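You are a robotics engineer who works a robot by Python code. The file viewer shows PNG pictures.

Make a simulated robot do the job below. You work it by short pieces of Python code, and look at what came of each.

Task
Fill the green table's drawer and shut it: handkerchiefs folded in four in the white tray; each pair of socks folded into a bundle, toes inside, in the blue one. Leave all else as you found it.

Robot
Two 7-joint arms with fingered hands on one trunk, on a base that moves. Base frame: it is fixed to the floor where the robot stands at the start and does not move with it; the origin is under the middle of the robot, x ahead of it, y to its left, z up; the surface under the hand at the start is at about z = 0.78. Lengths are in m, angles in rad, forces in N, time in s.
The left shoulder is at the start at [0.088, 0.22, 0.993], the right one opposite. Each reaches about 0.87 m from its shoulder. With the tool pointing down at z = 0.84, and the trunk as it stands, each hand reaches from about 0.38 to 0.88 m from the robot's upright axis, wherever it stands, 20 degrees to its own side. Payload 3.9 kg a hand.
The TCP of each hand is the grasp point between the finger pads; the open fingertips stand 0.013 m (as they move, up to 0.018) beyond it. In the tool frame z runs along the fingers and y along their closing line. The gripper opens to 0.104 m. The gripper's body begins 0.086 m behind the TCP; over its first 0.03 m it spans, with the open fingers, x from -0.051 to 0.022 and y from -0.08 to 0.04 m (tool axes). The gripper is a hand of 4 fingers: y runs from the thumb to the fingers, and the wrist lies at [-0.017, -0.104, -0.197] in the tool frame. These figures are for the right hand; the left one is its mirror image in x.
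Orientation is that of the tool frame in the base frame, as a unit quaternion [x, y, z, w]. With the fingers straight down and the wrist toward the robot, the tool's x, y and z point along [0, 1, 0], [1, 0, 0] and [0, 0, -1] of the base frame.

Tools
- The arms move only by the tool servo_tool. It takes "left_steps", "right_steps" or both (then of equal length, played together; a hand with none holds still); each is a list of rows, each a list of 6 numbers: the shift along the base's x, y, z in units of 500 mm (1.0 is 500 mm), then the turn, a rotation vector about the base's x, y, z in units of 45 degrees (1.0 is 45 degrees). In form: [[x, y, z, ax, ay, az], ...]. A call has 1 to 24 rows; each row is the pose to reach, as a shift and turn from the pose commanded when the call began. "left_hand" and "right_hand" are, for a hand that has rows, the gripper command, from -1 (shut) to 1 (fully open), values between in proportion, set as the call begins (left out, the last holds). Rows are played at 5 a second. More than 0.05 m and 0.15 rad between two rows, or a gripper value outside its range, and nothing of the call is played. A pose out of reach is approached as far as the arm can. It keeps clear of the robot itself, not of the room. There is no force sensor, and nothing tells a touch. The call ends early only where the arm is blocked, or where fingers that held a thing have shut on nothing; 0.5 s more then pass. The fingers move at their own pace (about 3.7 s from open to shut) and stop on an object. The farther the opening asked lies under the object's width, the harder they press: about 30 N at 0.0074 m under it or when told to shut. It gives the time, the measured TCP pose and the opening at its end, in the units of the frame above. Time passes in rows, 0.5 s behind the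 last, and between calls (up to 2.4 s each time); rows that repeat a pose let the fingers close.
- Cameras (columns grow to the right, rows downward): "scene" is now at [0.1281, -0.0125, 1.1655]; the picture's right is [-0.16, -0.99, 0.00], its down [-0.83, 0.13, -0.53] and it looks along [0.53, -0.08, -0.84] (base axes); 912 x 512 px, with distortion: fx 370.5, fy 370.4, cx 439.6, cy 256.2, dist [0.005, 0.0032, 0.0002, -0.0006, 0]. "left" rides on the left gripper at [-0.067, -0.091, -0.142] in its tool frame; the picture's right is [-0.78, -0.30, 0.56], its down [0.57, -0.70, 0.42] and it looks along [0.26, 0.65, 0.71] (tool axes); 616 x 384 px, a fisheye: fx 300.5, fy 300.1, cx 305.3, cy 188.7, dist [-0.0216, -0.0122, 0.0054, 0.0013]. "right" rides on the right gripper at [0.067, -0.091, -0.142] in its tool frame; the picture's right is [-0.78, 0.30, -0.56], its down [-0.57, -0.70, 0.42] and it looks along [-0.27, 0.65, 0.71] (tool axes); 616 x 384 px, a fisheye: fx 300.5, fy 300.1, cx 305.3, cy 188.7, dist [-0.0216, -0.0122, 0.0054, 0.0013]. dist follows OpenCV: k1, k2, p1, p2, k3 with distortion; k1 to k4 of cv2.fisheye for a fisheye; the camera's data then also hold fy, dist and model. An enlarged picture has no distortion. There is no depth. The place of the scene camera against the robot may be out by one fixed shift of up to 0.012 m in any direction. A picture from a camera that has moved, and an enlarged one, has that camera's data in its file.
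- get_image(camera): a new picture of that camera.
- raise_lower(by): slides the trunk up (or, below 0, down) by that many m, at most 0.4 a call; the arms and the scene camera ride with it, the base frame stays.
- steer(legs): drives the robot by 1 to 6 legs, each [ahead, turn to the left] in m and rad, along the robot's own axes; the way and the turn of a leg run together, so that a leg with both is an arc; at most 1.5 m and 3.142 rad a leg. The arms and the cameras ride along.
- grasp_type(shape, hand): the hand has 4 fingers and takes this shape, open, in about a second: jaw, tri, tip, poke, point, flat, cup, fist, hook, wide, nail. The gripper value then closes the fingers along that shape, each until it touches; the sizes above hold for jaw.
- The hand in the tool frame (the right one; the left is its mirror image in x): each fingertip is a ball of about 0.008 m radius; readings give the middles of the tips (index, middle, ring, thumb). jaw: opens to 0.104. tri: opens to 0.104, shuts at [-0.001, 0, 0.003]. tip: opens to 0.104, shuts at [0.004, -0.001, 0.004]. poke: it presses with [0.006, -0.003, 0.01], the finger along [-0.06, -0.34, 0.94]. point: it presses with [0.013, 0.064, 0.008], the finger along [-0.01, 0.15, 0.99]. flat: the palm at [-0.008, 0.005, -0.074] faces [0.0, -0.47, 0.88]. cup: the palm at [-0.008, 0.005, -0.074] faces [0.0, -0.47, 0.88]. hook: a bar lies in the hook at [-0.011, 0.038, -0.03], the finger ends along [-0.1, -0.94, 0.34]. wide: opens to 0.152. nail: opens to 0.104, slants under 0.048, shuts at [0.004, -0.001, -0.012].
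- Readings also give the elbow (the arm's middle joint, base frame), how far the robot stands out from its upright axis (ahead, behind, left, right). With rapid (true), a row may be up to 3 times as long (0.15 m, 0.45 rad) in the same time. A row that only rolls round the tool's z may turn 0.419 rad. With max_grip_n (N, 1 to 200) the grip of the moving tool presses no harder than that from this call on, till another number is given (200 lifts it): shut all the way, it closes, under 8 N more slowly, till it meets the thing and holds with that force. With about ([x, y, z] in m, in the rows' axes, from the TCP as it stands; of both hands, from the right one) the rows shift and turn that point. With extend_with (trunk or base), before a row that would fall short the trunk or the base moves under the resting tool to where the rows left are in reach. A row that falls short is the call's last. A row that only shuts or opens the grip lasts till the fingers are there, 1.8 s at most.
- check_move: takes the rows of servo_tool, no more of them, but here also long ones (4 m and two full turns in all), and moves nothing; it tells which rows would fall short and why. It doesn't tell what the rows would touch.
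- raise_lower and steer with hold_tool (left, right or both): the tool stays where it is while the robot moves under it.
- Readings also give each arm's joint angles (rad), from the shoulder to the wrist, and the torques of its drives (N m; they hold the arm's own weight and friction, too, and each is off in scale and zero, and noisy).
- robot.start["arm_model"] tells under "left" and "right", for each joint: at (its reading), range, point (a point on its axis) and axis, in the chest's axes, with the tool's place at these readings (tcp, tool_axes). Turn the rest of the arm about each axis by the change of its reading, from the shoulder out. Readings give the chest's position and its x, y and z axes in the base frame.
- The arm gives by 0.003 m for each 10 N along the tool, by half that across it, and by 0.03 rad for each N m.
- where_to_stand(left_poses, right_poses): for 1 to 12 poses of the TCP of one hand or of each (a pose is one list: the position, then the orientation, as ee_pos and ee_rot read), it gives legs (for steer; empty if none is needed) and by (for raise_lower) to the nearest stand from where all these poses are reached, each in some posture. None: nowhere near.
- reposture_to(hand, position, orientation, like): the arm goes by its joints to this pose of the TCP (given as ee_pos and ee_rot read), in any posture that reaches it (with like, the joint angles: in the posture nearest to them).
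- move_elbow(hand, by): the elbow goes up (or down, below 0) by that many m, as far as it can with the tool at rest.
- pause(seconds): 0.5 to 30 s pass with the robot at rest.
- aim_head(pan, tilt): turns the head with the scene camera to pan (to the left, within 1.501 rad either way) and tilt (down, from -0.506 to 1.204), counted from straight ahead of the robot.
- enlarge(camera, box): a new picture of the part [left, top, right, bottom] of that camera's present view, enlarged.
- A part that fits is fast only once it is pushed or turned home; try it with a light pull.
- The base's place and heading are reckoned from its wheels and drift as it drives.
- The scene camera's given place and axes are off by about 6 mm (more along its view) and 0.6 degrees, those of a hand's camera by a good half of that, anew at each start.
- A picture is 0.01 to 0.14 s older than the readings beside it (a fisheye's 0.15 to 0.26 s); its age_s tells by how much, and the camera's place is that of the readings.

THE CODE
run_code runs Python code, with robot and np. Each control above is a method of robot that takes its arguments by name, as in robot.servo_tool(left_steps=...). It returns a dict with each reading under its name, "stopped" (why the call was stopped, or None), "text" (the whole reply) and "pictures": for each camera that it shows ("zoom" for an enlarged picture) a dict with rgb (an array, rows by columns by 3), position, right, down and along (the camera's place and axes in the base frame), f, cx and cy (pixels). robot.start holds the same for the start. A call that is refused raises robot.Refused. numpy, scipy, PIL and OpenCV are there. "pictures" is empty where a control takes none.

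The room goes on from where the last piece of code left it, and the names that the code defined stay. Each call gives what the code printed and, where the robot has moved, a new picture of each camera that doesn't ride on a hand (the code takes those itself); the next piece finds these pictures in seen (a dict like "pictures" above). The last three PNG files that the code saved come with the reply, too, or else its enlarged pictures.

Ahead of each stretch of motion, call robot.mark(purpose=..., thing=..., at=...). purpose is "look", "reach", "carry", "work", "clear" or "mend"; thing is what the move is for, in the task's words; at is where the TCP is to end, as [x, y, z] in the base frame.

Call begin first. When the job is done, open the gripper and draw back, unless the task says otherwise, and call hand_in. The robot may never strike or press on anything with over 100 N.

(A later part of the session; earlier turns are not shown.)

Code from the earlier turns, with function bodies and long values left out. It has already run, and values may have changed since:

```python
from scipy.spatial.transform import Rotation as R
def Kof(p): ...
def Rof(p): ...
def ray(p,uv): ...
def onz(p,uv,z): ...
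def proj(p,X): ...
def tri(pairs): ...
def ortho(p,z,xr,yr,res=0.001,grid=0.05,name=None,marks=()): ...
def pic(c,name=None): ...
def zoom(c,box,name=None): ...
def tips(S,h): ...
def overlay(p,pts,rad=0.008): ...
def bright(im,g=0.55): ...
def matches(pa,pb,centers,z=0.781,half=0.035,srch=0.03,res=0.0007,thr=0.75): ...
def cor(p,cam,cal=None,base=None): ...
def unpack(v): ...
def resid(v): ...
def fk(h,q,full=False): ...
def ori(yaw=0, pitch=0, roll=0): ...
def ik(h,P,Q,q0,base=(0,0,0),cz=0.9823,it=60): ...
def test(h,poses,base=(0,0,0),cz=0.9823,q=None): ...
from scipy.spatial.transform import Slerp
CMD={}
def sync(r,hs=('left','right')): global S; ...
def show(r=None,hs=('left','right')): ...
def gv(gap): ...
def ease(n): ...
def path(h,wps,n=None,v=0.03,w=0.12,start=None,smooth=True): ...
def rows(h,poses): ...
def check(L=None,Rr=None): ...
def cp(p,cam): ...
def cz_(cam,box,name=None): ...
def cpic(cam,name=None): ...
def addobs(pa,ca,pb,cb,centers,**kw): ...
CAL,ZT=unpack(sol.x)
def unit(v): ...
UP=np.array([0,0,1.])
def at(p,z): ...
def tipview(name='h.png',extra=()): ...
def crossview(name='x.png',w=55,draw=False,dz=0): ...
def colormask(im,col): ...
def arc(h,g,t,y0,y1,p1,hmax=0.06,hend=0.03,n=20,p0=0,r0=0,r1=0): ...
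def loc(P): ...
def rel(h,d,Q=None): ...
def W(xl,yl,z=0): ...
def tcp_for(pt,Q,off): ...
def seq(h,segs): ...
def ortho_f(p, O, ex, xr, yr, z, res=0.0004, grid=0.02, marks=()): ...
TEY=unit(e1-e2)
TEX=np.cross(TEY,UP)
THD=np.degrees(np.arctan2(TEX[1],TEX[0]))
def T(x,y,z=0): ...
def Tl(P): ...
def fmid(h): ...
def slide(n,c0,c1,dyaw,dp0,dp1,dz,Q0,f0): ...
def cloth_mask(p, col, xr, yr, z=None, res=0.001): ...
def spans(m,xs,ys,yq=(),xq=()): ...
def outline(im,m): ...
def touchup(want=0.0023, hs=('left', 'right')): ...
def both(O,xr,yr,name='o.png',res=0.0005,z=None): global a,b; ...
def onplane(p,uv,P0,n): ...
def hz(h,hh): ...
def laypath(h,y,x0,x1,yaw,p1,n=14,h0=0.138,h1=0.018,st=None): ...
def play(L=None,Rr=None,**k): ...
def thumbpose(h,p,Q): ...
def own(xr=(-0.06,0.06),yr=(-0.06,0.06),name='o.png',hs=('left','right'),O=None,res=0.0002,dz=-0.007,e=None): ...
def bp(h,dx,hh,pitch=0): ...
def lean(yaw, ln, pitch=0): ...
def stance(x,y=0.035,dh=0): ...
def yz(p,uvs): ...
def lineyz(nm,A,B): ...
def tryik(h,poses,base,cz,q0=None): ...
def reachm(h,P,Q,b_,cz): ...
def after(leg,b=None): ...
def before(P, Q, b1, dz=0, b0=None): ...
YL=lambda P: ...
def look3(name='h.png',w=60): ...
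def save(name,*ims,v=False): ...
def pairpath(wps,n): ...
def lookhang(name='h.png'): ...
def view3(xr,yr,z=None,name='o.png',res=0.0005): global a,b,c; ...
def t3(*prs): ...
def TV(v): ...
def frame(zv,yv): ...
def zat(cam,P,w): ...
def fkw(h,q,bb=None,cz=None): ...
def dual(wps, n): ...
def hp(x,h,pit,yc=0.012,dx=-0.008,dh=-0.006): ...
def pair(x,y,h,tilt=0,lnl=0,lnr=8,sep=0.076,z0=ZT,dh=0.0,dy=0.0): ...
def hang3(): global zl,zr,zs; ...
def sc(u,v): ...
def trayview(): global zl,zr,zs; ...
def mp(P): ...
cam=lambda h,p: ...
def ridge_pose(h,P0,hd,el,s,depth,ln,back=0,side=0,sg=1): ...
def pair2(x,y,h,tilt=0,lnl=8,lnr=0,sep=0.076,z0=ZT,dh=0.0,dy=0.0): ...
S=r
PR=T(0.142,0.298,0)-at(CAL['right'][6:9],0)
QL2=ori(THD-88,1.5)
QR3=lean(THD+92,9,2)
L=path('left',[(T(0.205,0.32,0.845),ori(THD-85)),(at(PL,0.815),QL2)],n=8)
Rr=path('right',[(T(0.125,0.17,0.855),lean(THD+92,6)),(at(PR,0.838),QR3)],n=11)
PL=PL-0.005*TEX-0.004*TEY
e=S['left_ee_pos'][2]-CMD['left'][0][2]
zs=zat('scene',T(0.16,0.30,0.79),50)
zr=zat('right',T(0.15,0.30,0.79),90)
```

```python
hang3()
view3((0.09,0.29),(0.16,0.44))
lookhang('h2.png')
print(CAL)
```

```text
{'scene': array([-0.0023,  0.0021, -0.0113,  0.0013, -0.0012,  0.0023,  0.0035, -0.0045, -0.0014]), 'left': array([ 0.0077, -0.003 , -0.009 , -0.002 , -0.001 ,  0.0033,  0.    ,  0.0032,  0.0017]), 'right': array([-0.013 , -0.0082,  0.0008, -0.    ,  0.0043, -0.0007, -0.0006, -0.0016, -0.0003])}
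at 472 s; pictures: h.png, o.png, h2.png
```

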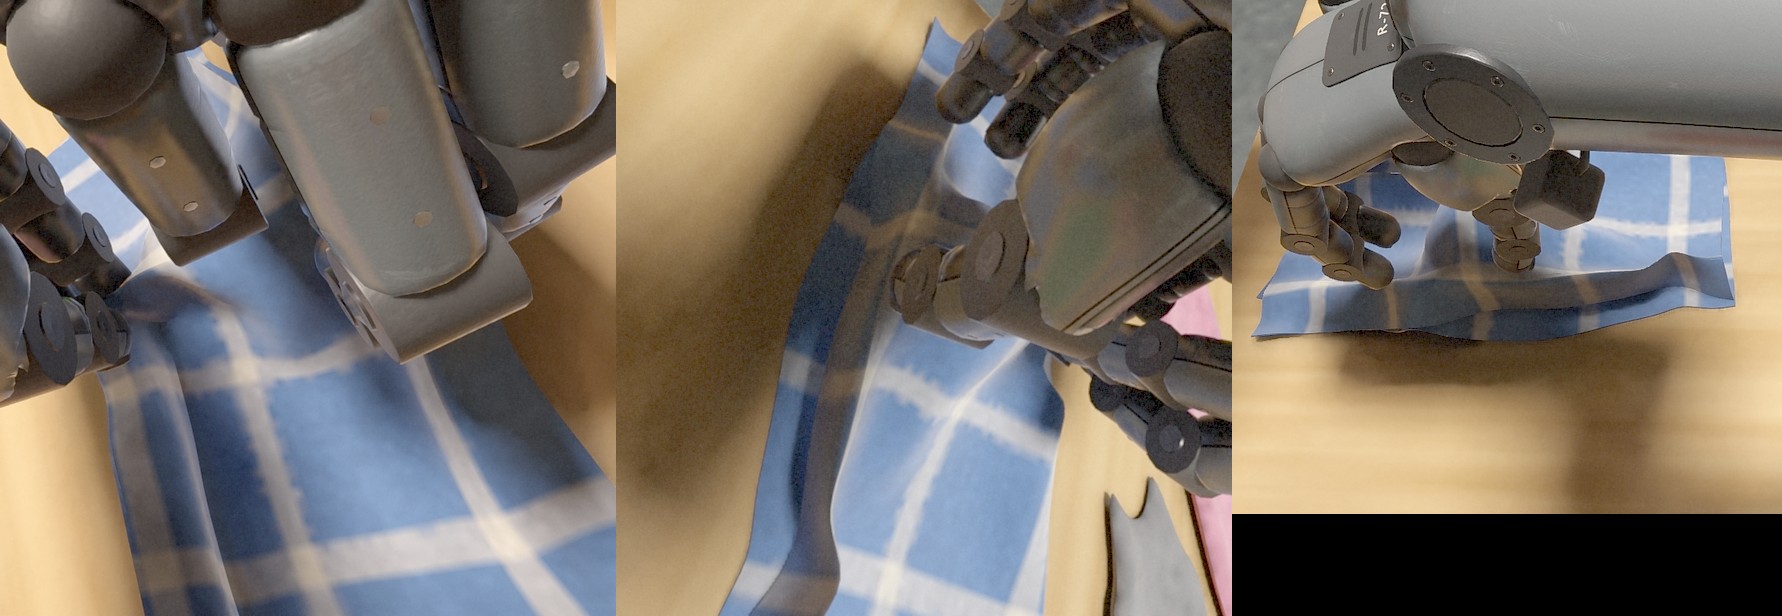

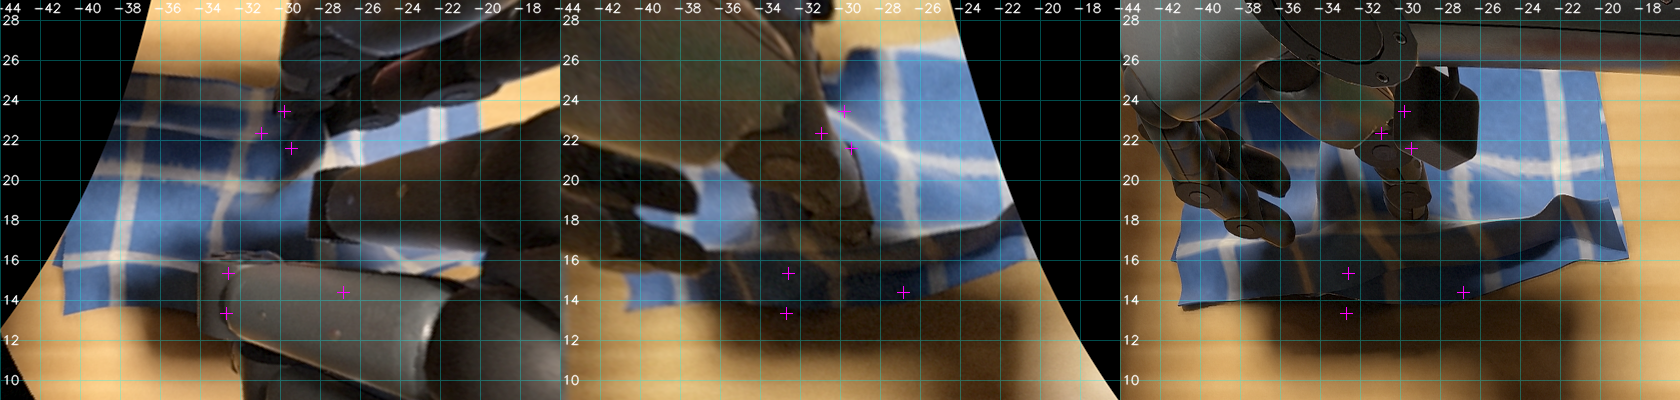

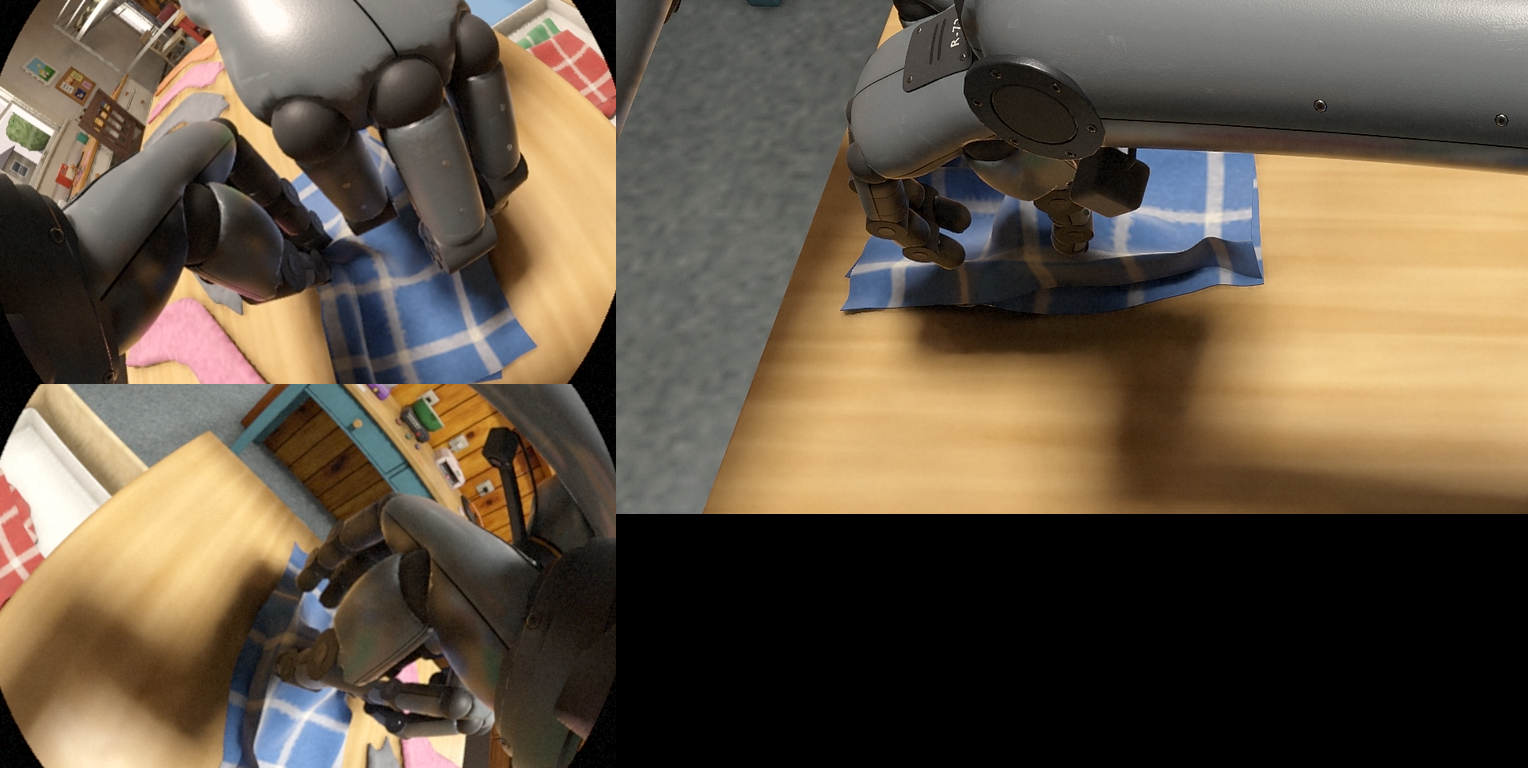

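```python
P,Q=CMD['left']
tg=P+UP*0.02+TEX*0.002
robot.mark(purpose='work',thing='blue handkerchief',at=[float(x) for x in tg])
play(path('left',[(tg,Q)],n=4),None)
hang3(); view3((0.09,0.29),(0.16,0.44)); crossview()
```

```text
t 473.7 stopped: None base [0.0499, 0.0022, -0.011] cz 1.1332
left [0.6579, 0.2083, 0.8395] err [ 0.5  0.2 -0.5] ang 0.004 gap 0.0 q [ 0.69  0.6  -0.26  1.4   1.37 -1.68 -1.13] 
   tips [[-0.0071, 0.0032, 0.0043], [0.0111, 0.0003, 0.0038], [0.0303, -0.0068, -0.0646], [0.0009, -0.0113, 0.0037]] tipz [0.8352 0.8357 0.9042 0.8358]
at 474 s; pictures: scene, h.png, o.png, x.png
```

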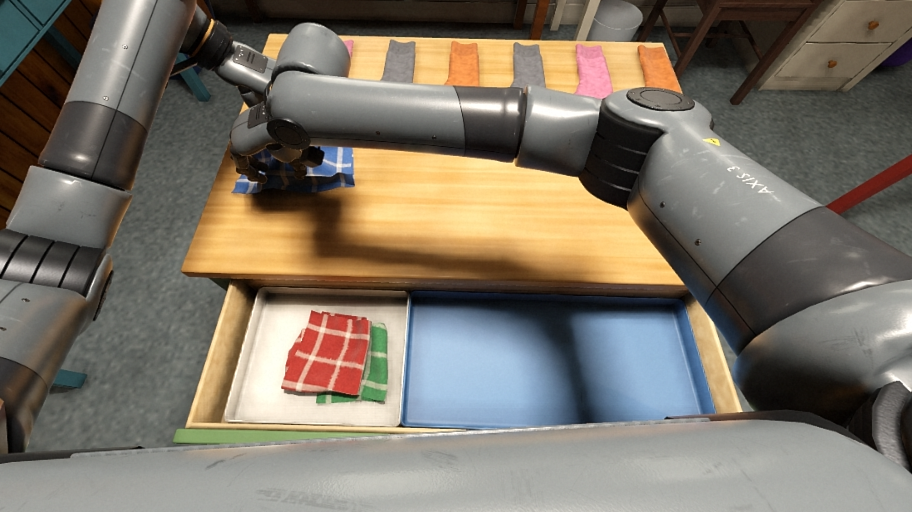

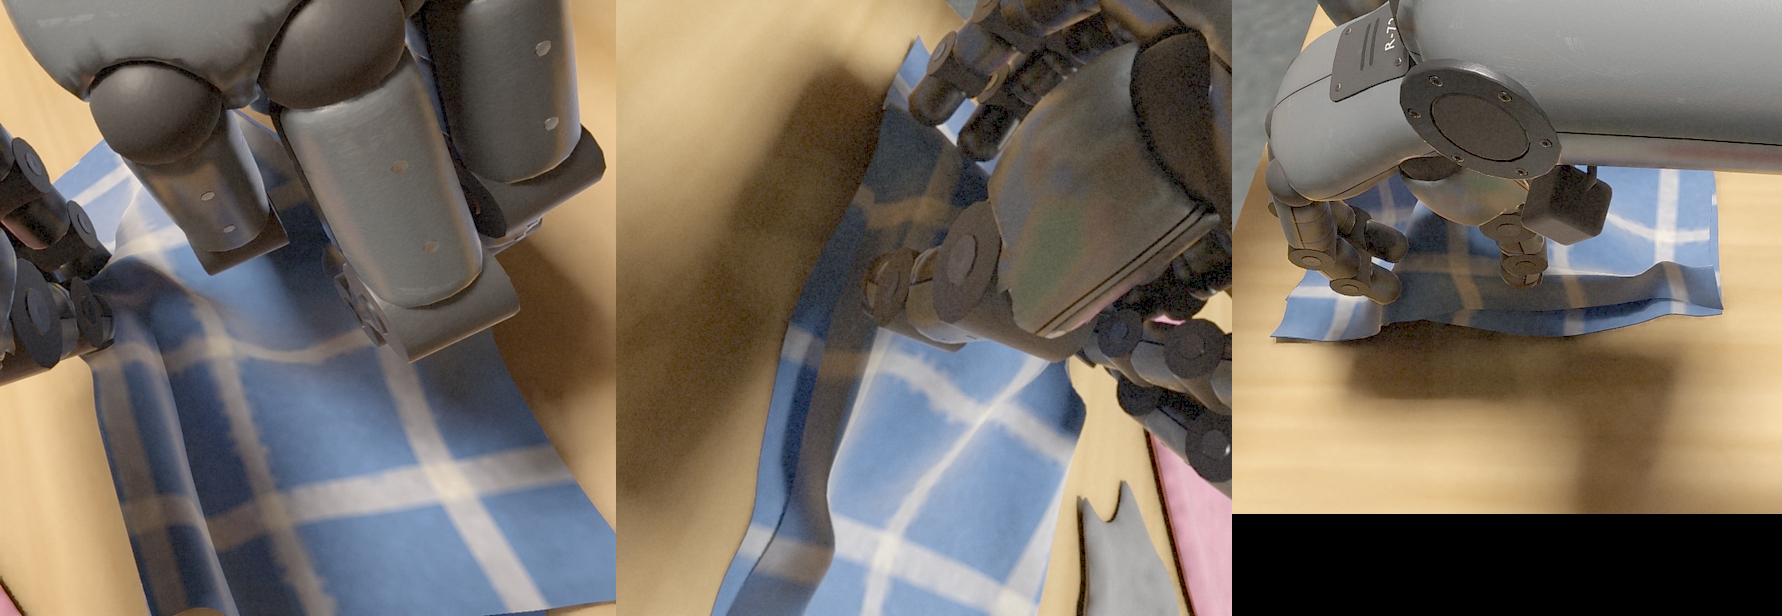

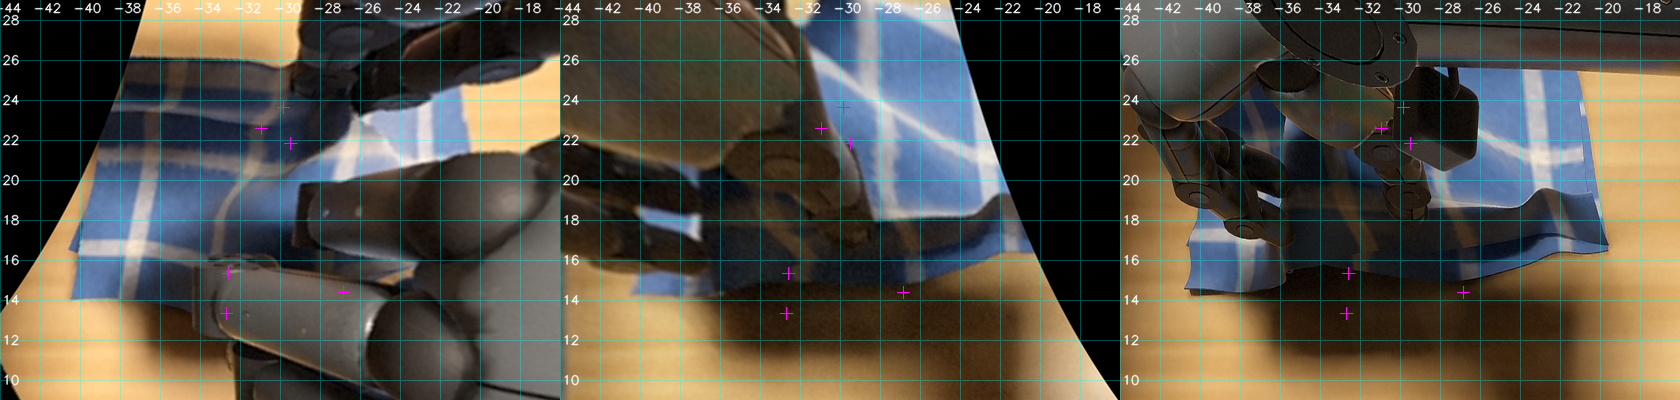

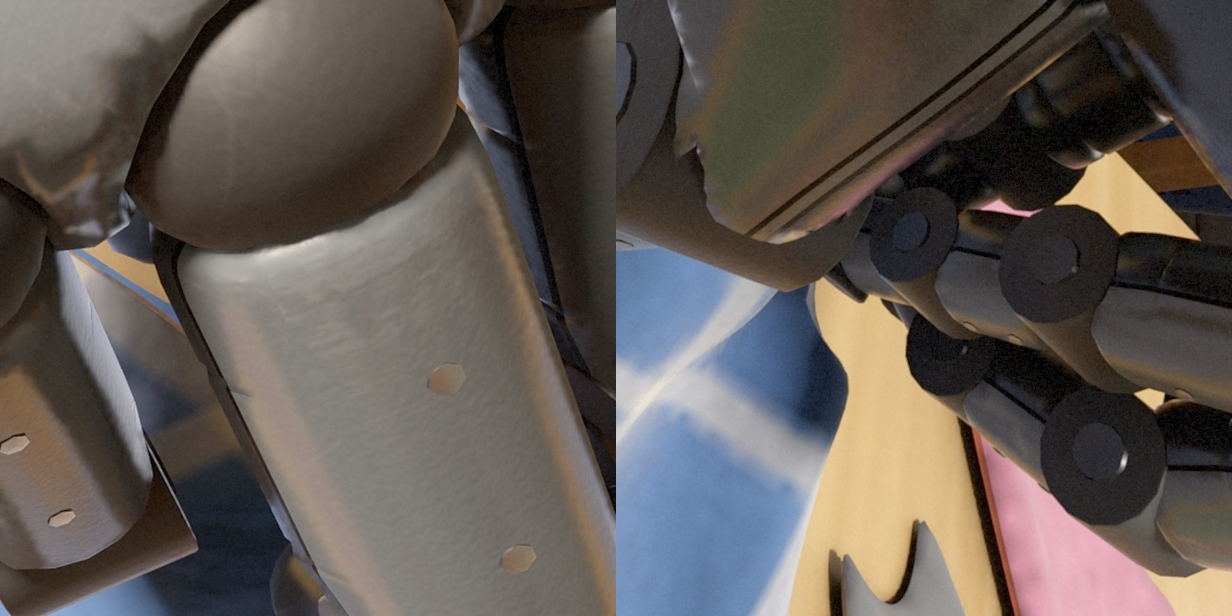

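```python
zs=zat('scene',T(0.16,0.30,0.79),48); zr=zat('right',T(0.16,0.31,0.79),55); zl=zat('left',T(0.17,0.33,0.80),70)
print(zs['rgb'].shape,zr['rgb'].shape)
save('h.png',bright(zs['rgb'],0.42),bright(zr['rgb'],0.4))
```

```text
(514, 912, 3) (616, 616, 3)
at 474 s; pictures: h.png
```

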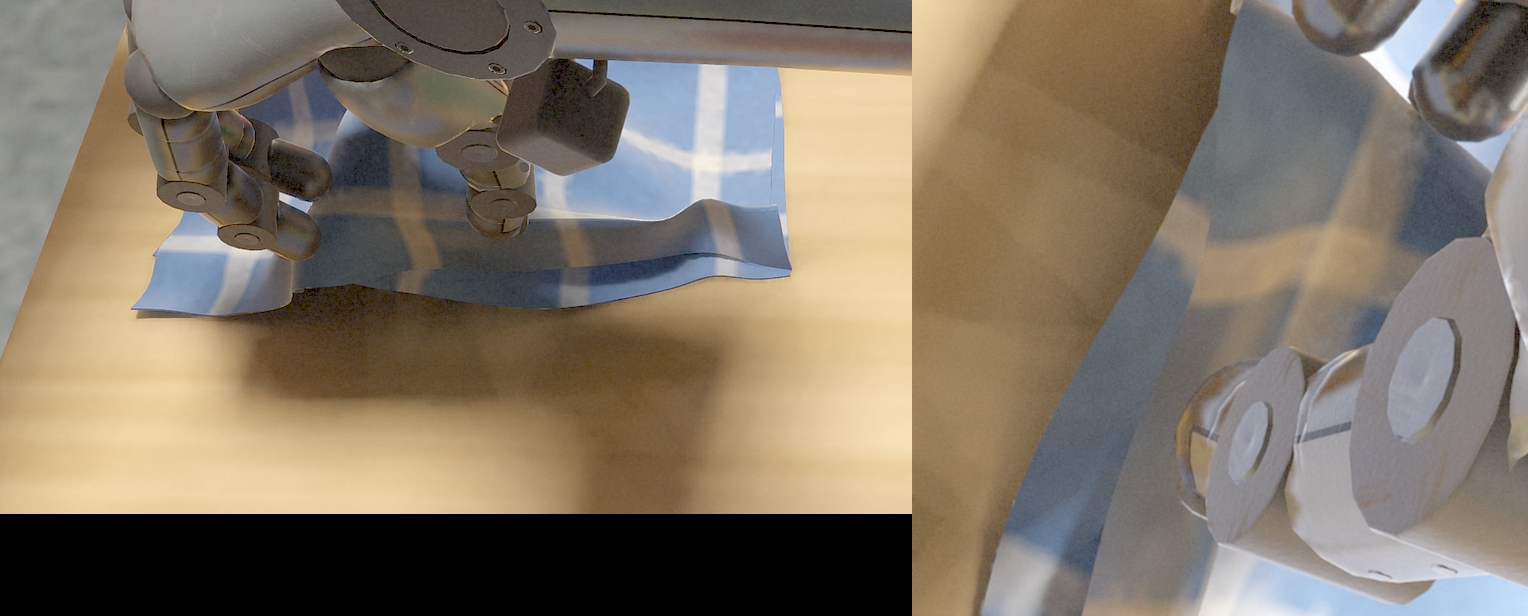

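```python
print('bottom ctr',t3((zs,(405,290)),(zr,(263,212))))
print('top ctr',t3((zs,(428,268)),(zr,(291,275))))
print('cross top',t3((zs,(417,243)),(zr,(410,258))),t3((zs,(404,198)),(zr,(410,258))))
print('edge meet',t3((zs,(355,285)),(zr,(305,108))))
print('bottom s+1',t3((zs,(574,307)),(zr,(88,545))))
print('top s+1',t3((zs,(578,266)),(zr,(175,610))))
print(Tl(S['left_ee_pos']),Tl(S['right_ee_pos']))
```

```text
bottom ctr (array([0.1458, 0.3135, 0.7918]), ([0.0008280442707714237, 0.0008280442707714315],))
top ctr (array([0.1527, 0.3067, 0.7945]), ([0.0007900145415482085, 0.0007900145415482033],))
cross top (array([0.1593, 0.3105, 0.8047]), ([0.003597313811554205, 0.0035973138115543484],)) (array([0.1517, 0.3008, 0.8269]), ([0.0030123821607537485, 0.003012382160753803],))
edge meet (array([0.1395, 0.3241, 0.8024]), ([0.0006872672908583183, 0.00068726729085821],))
bottom s+1 (array([0.1479, 0.2636, 0.7829]), ([0.0004307404898096977, 0.0004307404898097725],))
top s+1 (array([0.1591, 0.2614, 0.7899]), ([0.00036625631158152433, 0.00036625631158154775],))
[0.2257 0.295 ] [0.1431 0.2999]
at 474 s; pictures: none, as the robot has not moved
```

```python
P,Q=CMD['left']
tg=P+UP*0.03-TEY*0.004
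Q2=R.from_euler('z',8,degrees=True)*Q
robot.mark(purpose='work',thing='blue handkerchief',at=[float(x) for x in tg])
play(path('left',[(tg,Q2)],n=5),None)
zs=zat('scene',T(0.17,0.30,0.80),48); zr=zat('right',T(0.17,0.31,0.80),70); zl=zat('left',T(0.17,0.33,0.80),90)
save('h.png',bright(zs['rgb'],0.42),bright(zr['rgb'],0.4),bright(zl['rgb'],0.5))
```

```text
t 474.9 stopped: None base [0.0499, 0.0022, -0.011] cz 1.1332
left [0.658, 0.2042, 0.8693] err [ 0.9  0.1 -0.7] ang 0.003 gap 0.0 q [ 0.66  0.62 -0.22  1.51  1.34 -1.66 -0.95] 
   tips [[-0.0071, 0.0032, 0.0043], [0.0111, 0.0003, 0.0038], [0.0303, -0.0068, -0.0646], [0.0009, -0.0113, 0.0037]] tipz [0.865  0.8655 0.934  0.8656]
at 475 s; pictures: scene, h.png
```

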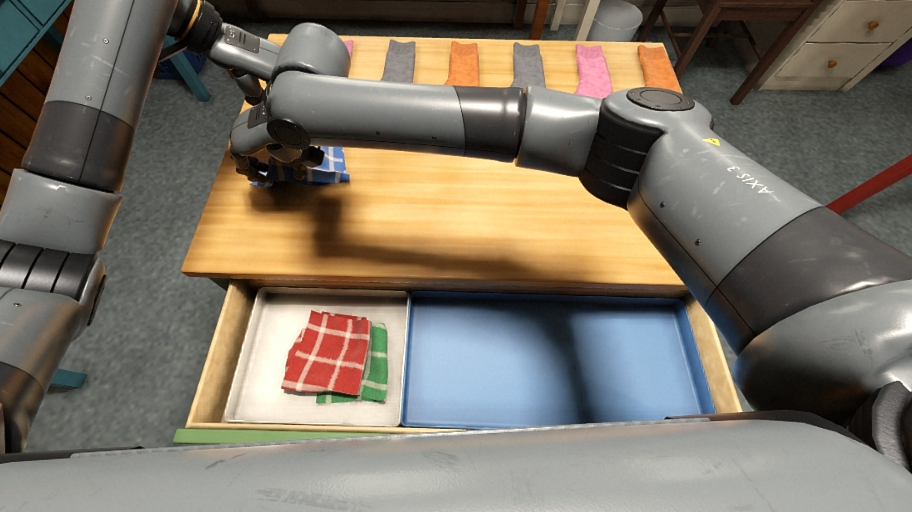

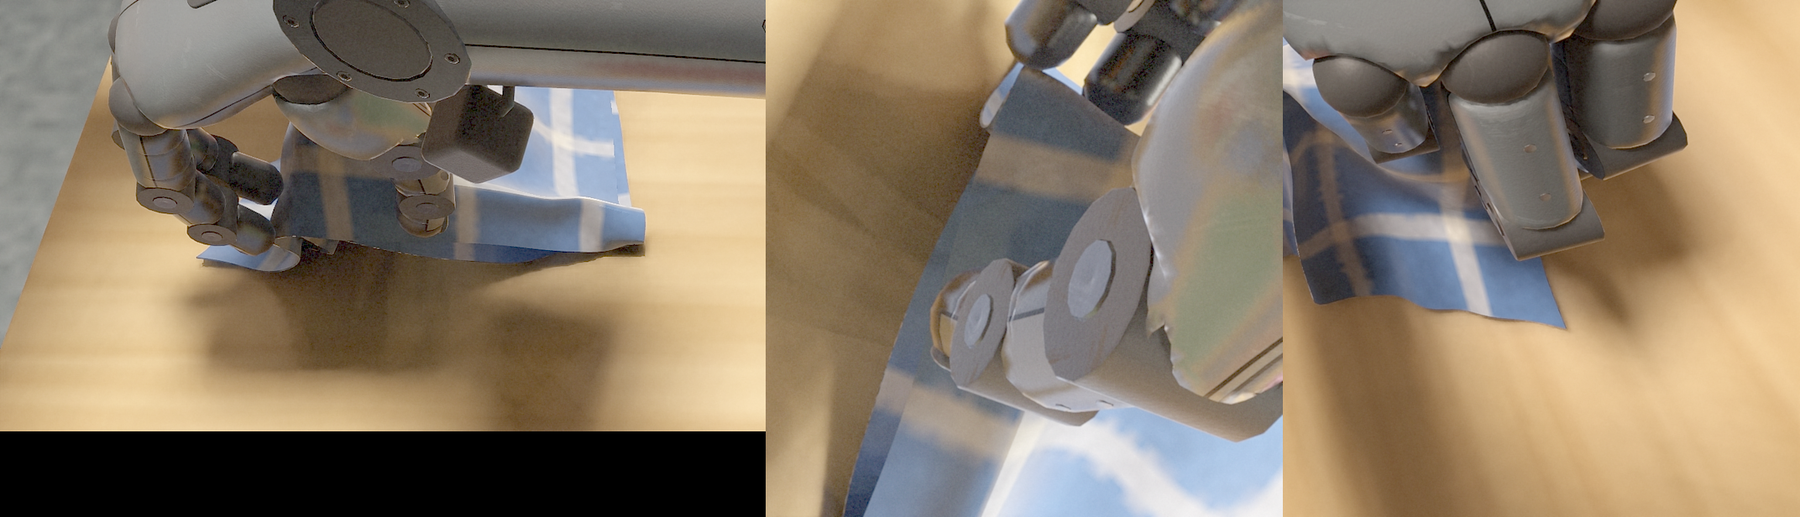

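```python
P,Q=CMD['left']
tg=P-UP*0.044-TEY*0.008-TEX*0.002
Q2=R.from_euler('z',-3,degrees=True)*Q
robot.mark(purpose='mend',thing='blue handkerchief',at=[float(x) for x in tg])
play(path('left',[(tg,Q2)],n=7),None)
zs=zat('scene',T(0.17,0.30,0.80),48); zr=zat('right',T(0.16,0.30,0.79),70); zl=zat('left',T(0.17,0.33,0.80),90)
save('h.png',bright(zs['rgb'],0.42),bright(zr['rgb'],0.4))
view3((0.09,0.29),(0.16,0.44))
```

```text
t 476.9 stopped: None base [0.0499, 0.0022, -0.011] cz 1.1332
left [0.6552, 0.1965, 0.8257] err [ 0.8  0.2 -0.3] ang 0.003 gap 0.0 q [ 0.64  0.59 -0.26  1.45  1.32 -1.61 -1.05] 
   tips [[-0.0071, 0.0032, 0.0043], [0.0111, 0.0003, 0.0038], [0.0303, -0.0068, -0.0646], [0.0009, -0.0113, 0.0037]] tipz [0.8214 0.8219 0.8903 0.822 ]
at 477 s; pictures: scene, h.png, o.png
```

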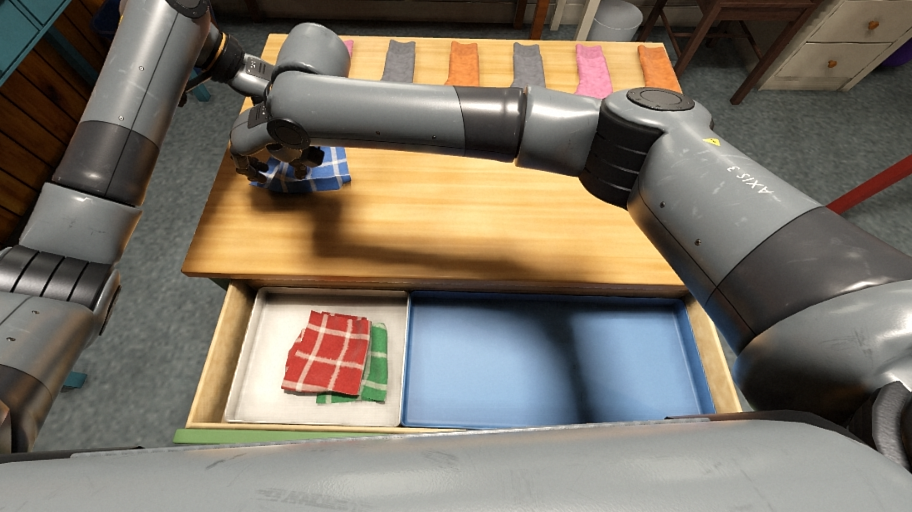

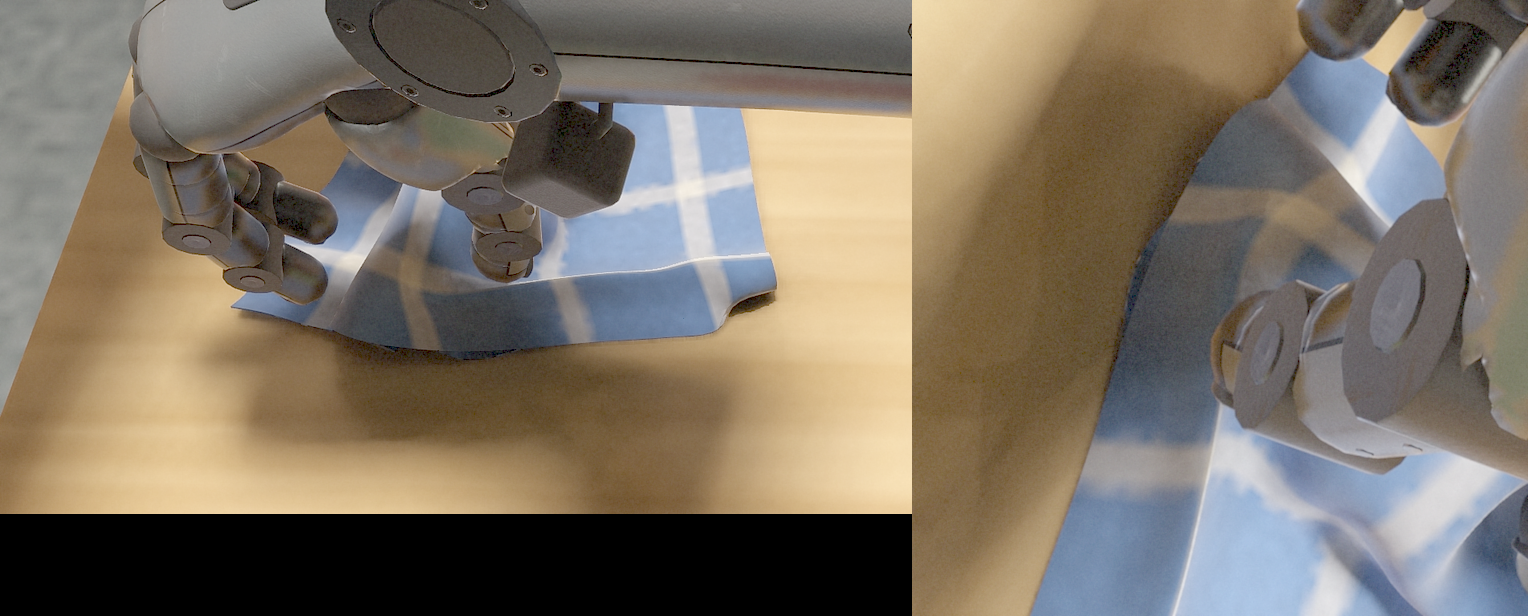

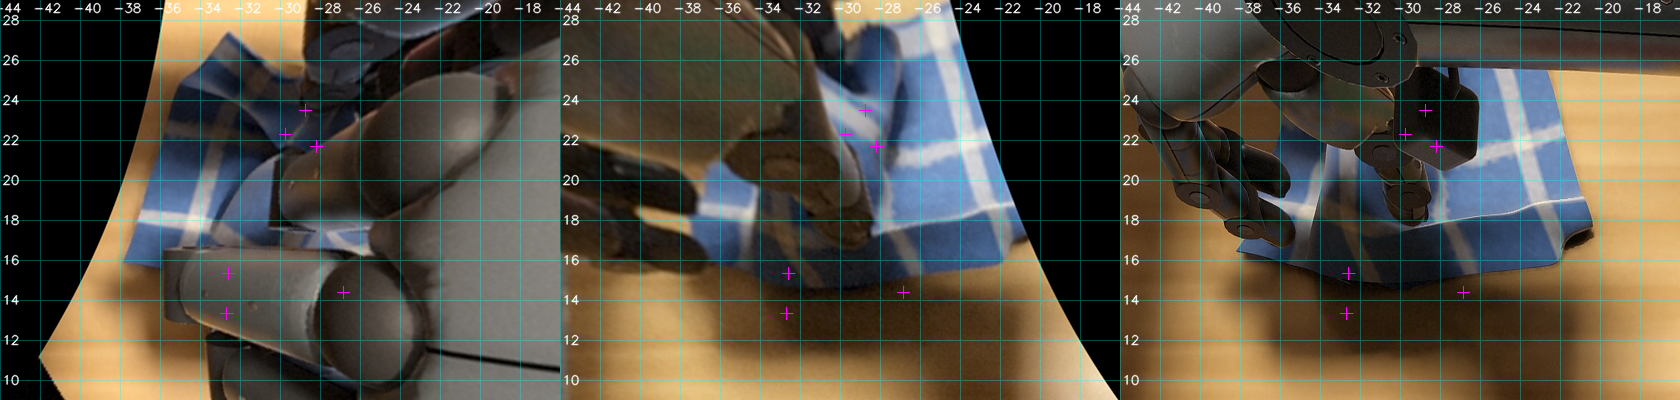

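```python
P,Q=CMD['left']; Pr,Qr=CMD['right']
w1=(P+UP*0.035-TEY*0.022,Q); w2=(P+UP*0.105-TEY*0.035,R.from_euler('z',-5,degrees=True)*Q)
r2=(Pr+UP*0.075-TEY*0.045-TEX*0.02,lean(THD+90,14,0))
robot.mark(purpose='work',thing='blue handkerchief',at=[float(x) for x in w2[0]])
L=path('left',[w1,w2],n=12); Rr=path('right',[(Pr+UP*0.03-TEY*0.022-TEX*0.014,lean(THD+91,12,1)),r2],n=12)
play(L,Rr)
hang3(); lookhang('h2.png')
```

```text
t 479.8 stopped: None base [0.0499, 0.0022, -0.011] cz 1.1332
left [0.6527, 0.1618, 0.9304] err [ 1.   0.4 -0.6] ang 0.002 gap 0.0 q [ 0.8   0.59 -0.24  1.52  1.41 -1.78 -0.91] 
   tips [[-0.0071, 0.0032, 0.0043], [0.0111, 0.0003, 0.0038], [0.0303, -0.0068, -0.0646], [0.0009, -0.0113, 0.0037]] tipz [0.9261 0.9266 0.995  0.9267]
right [0.5529, 0.176, 0.9124] err [ 1.1 -0.2 -0.6] ang 0.003 gap 0.0418 q [ 1.25  0.47 -1.21  1.82  1.07 -1.    0.04] 
   tips [[0.009, 0.0288, 0.0042], [-0.0116, 0.0272, 0.0035], [-0.0303, -0.0068, -0.0539], [0.0003, -0.0299, 0.0032]] tipz [0.9061 0.9117 0.972  0.9093]
at 481 s; pictures: scene, h.png, h2.png
```

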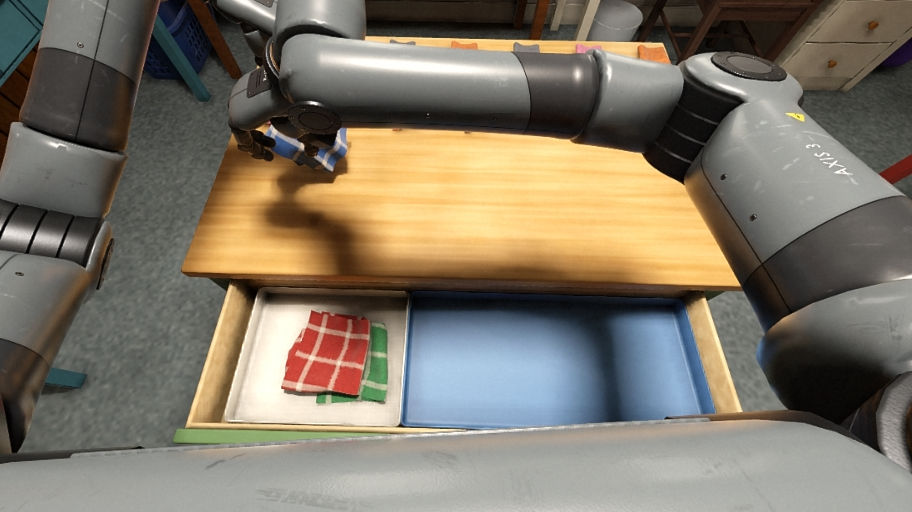

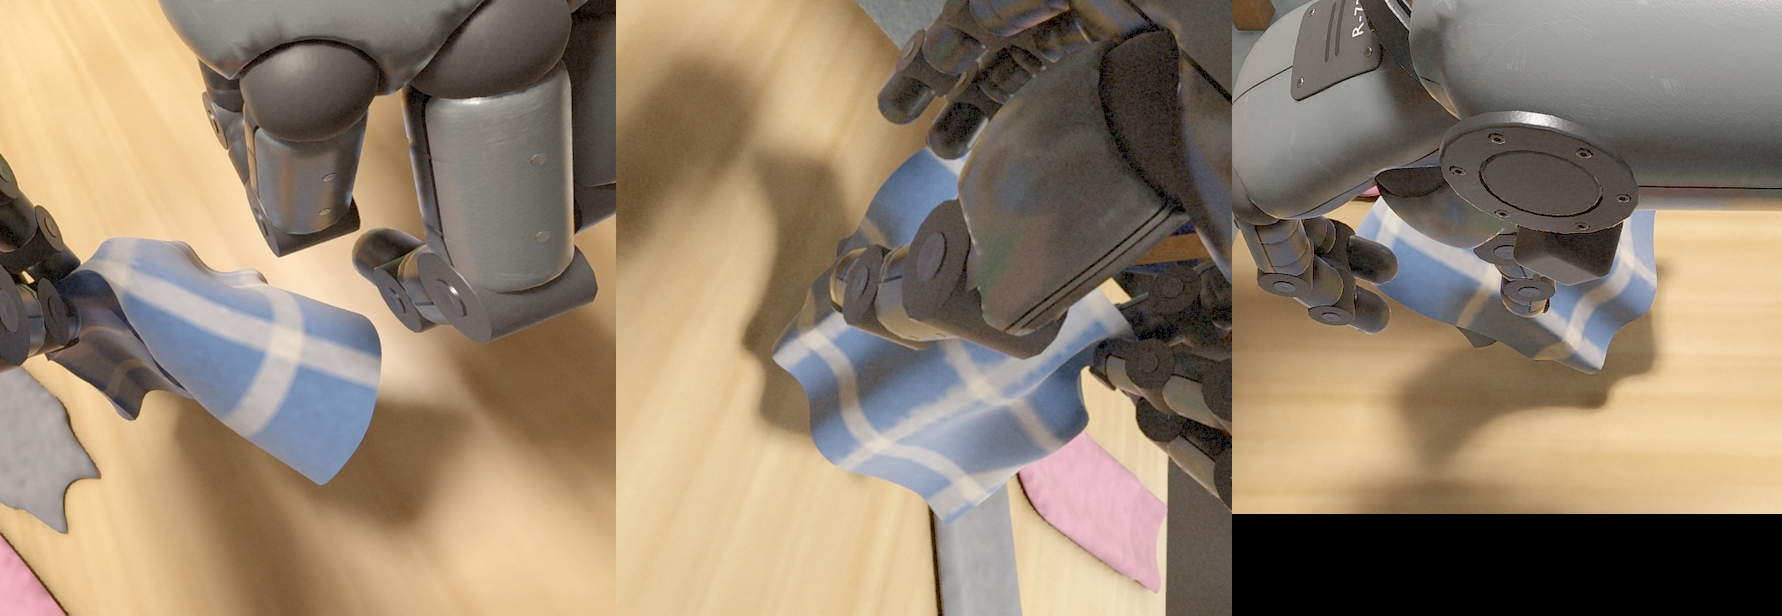

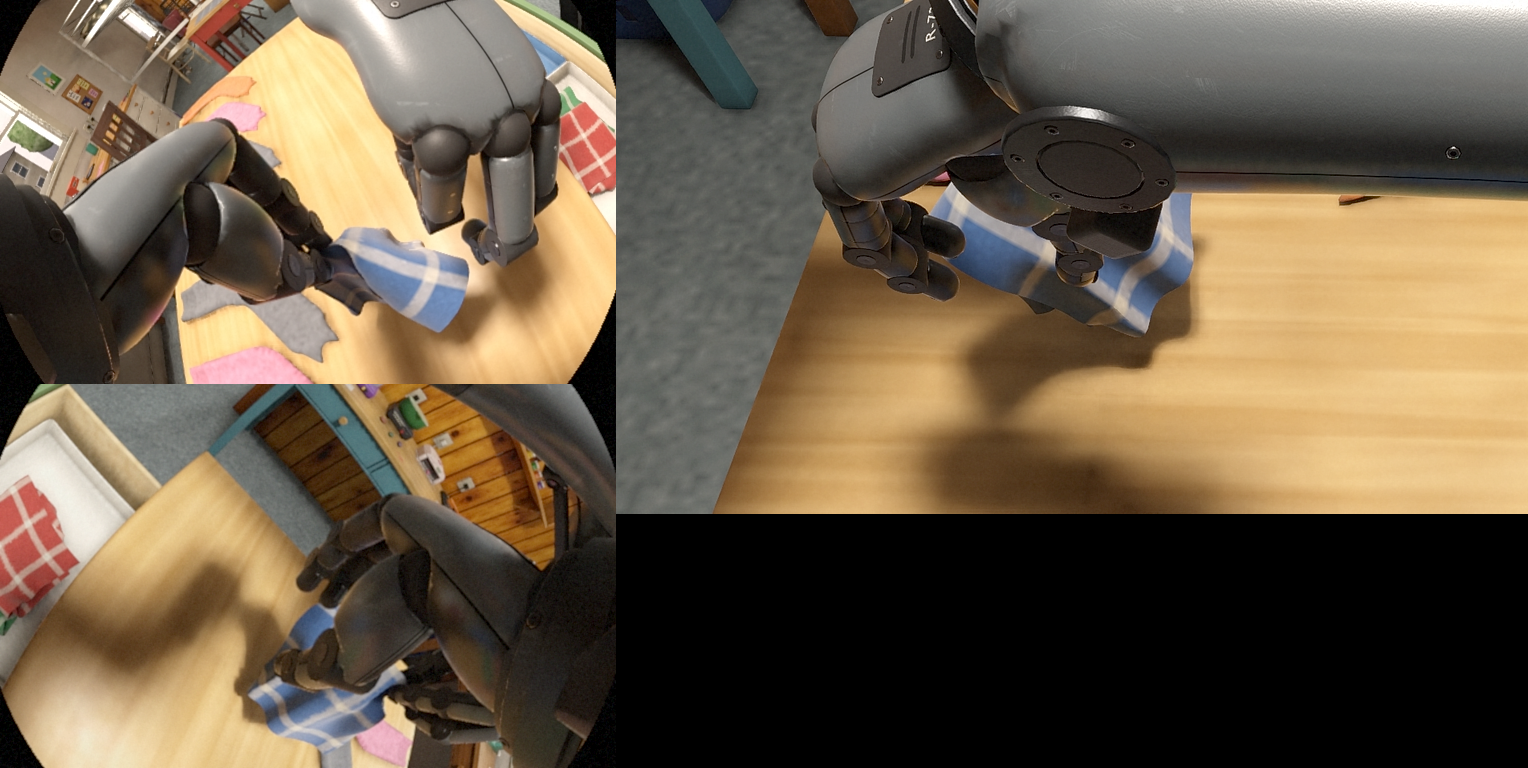

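```python
ctr=T(0.17,0.285,0.88)
zl=zat('left',ctr,70); zr=zat('right',ctr,60); zs=zat('scene',ctr,45)
save('h.png',bright(zl['rgb'],0.55),bright(zr['rgb'],0.45),bright(zs['rgb'][:,180:730],0.45))
print(Tl(S['left_ee_pos']),Tl(S['right_ee_pos']))
```

```text
[0.2242 0.2483] [0.1236 0.2545]
at 481 s; pictures: h.png
```

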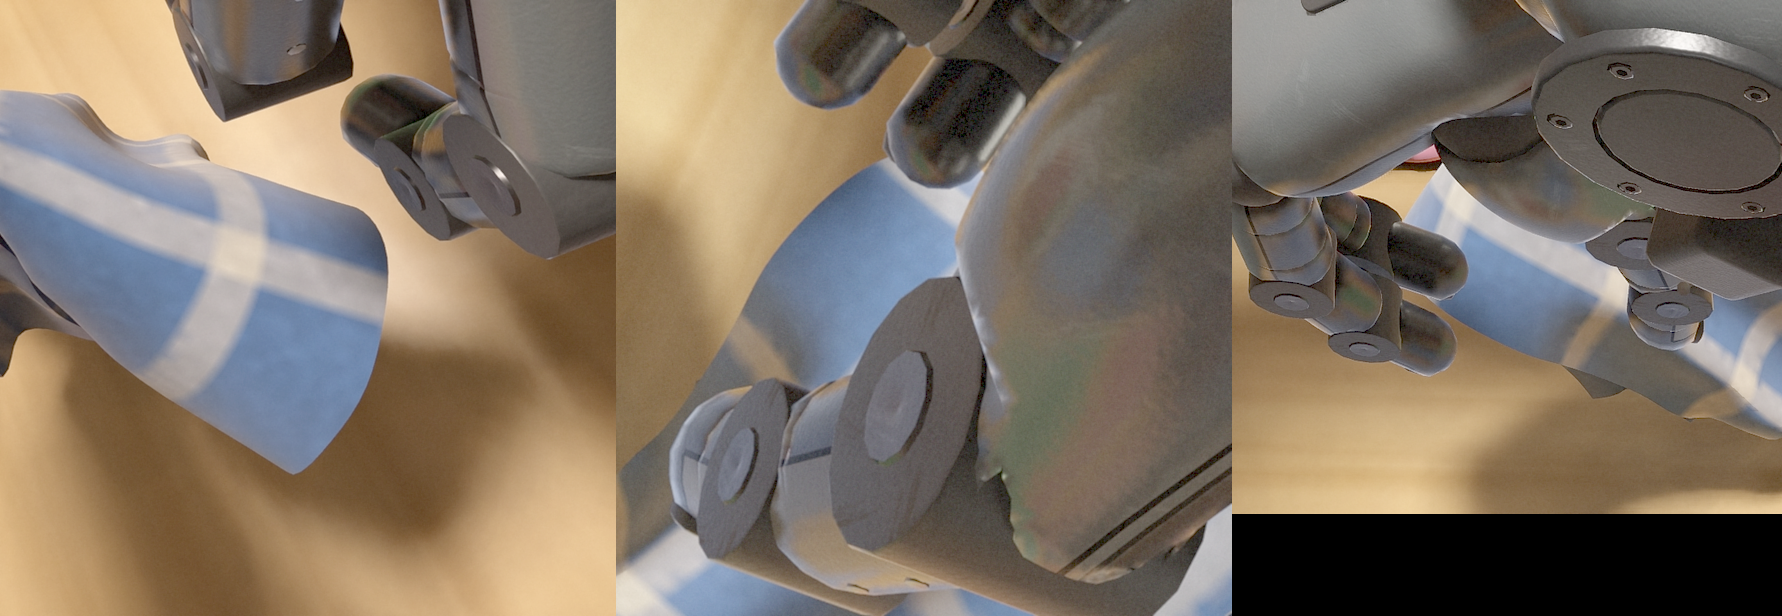

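```python
print('end',t3((zl,(383,306)),(zr,(275,158))))
print('cross',t3((zl,(236,250)),(zs,sc(1456,203))))
print('s+1 end',t3((zr,(125,325)),(zs,sc(1570,365))))
# points of the edge: search along epipolar lines
def seg_match(pa,uva,pb,poly):
    poly=np.array(poly,float); best=None
    for i in range(len(poly)-1):
        for u in np.linspace(0,1,30):
            uv=poly[i]*(1-u)+poly[i+1]*u
            X,e=t3((pa,uva),(pb,tuple(uv)))
            if best is None or e[0][0]<best[0]: best=(round(e[0][0],4),X,uv.round())
    return best
eR=[(275,158),(225,190),(175,235),(145,280),(125,325),(95,365),(60,420)]
eS=[sc(*p) for p in [(1420,275),(1445,303),(1490,335),(1530,355),(1570,365),(1620,388),(1690,418)]]
for uv in [(387,260),(380,228),(365,210)]:
    print(uv,seg_match(zl,uv,zr,eR))
for uv in eR[1:5]: print(uv,seg_match(zr,uv,zs,eS))
for uv in [(375,365),(345,425),(297,473)]:
    d=ray(zl,uv)[0]; o=np.array(zl['position'])
    PL_=np.array(S['left_ee_pos'])+CAL['left'][6:9]
    print(uv,[ (np.r_[Tl(o+d*t),(o+d*t)[2]].round(3).tolist(),round(np.linalg.norm(o+d*t-PL_),3)) for t in (0.19,0.205,0.22,0.235)])
```

```text
end (array([0.1547, 0.303 , 0.8793]), ([0.0010789208008887407, 0.0010789208008888617],))
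cross (array([0.1688, 0.2907, 0.9016]), ([0.0003711759809573807, 0.00037117598095744137],))
s+1 end (array([0.1657, 0.2805, 0.8434]), ([0.0005547997186073172, 0.000554799718607291],))
(387, 260) (0.0012, array([0.1498, 0.2976, 0.8847]), array([273., 159.]))
(380, 228) (0.0005, array([0.1472, 0.2938, 0.8889]), array([275., 158.]))
(365, 210) (0.0, array([0.1467, 0.2886, 0.8817]), array([230., 187.]))
(225, 190) (0.0001, array([0.1485, 0.2901, 0.8785]), array([424., 325.]))
(175, 235) (0.0, array([0.1485, 0.2827, 0.87  ]), array([464., 348.]))
(145, 280) (0.0, array([0.1531, 0.2785, 0.8606]), array([496., 359.]))
(125, 325) (0.0001, array([0.1627, 0.2777, 0.8467]), array([523., 367.]))
(375, 365) [([0.161, 0.312, 0.884], np.float64(0.1)), ([0.161, 0.31, 0.869], np.float64(0.107)), ([0.161, 0.308, 0.854], np.float64(0.115)), ([0.162, 0.306, 0.839], np.float64(0.124))]
(345, 425) [([0.17, 0.318, 0.884], np.float64(0.098)), ([0.171, 0.317, 0.869], np.float64(0.105)), ([0.173, 0.315, 0.854], np.float64(0.113)), ([0.174, 0.314, 0.839], np.float64(0.123))]
(297, 473) [([0.181, 0.322, 0.885], np.float64(0.095)), ([0.183, 0.321, 0.87], np.float64(0.102)), ([0.185, 0.32, 0.855], np.float64(0.11)), ([0.187, 0.318, 0.84], np.float64(0.119))]
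at 481 s; pictures: none, as the robot has not moved
```

```python
C0=T(0.1547,0.303,0.8793)
pre=ridge_pose('right',C0,143,50,-0.022,0.013,48,back=0.035,sg=-1)
fin=ridge_pose('right',C0,143,50,-0.022,0.013,48,back=0.0,sg=-1)
Pr,Qr=CMD['right']
mid=((Pr+pre[0])/2+UP*0.008-TEX*0.006,Slerp([0,1],R.concatenate([Qr,pre[1]]))(0.5))
Rr=path('right',[mid,pre],n=10)
print(Tl(pre[0]),pre[0][2],Tl(fin[0]),fin[0][2])
check(None,Rr+[fin])
```

```text
[0.1515 0.3073] 0.9138967951453753 [0.1723 0.2917] 0.8904772239228153
every row is in reach
right fingertips at the last pose, as now bent (base frame): [[0.621, 0.233, 0.881], [0.631, 0.224, 0.896], [0.585, 0.218, 0.949], [0.586, 0.186, 0.889]]
at 481 s; pictures: scene
```

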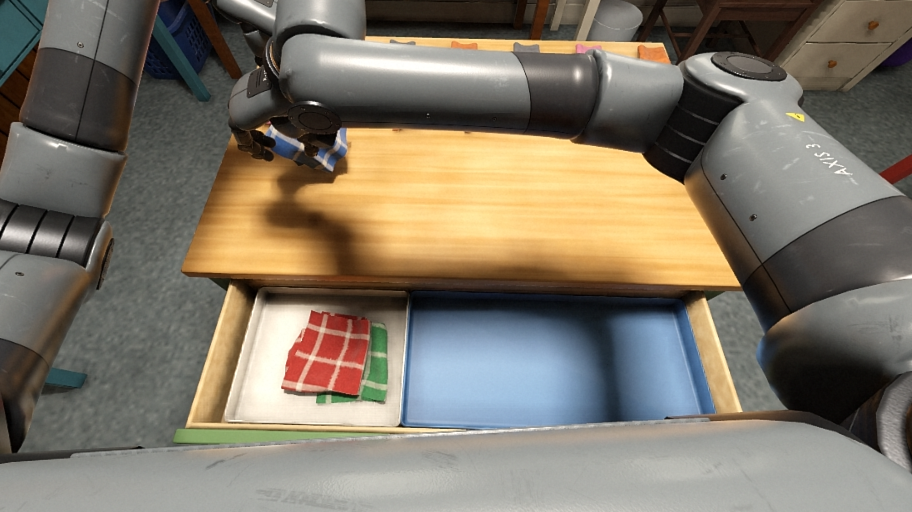

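```python
robot.mark(purpose='reach',thing='blue handkerchief',at=[float(x) for x in fin[0]])
play(None,Rr,gr=0.1)
ctr=T(0.165,0.295,0.89)
zl=zat('left',ctr,90); zr=zat('right',ctr,70); zs=zat('scene',ctr,55)
tp=fin[0]+fin[1].apply(np.array(S['right_fingertips'])[[0,1,3]])+CAL['right'][6:9]
save('h.png',bright(overlay(zl,tp),0.55),bright(overlay(zr,tp),0.45),bright(overlay(zs,tp)[:,180:730],0.45))
```

```text
t 483.5 stopped: None base [0.0499, 0.0022, -0.011] cz 1.1336
right [0.5859, 0.2268, 0.9141] err [1.  0.4 0.2] ang 0.004 gap 0.1012 q [ 1.47 -0.02 -1.52  1.4   0.41 -1.51  0.74] 
   tips [[0.0123, 0.0582, 0.0027], [-0.0116, 0.0585, 0.0048], [-0.0303, -0.0068, -0.0539], [0.0007, -0.058, 0.0024]] tipz [0.9032 0.9195 0.9727 0.912 ]
at 483 s; pictures: scene, h.png
```

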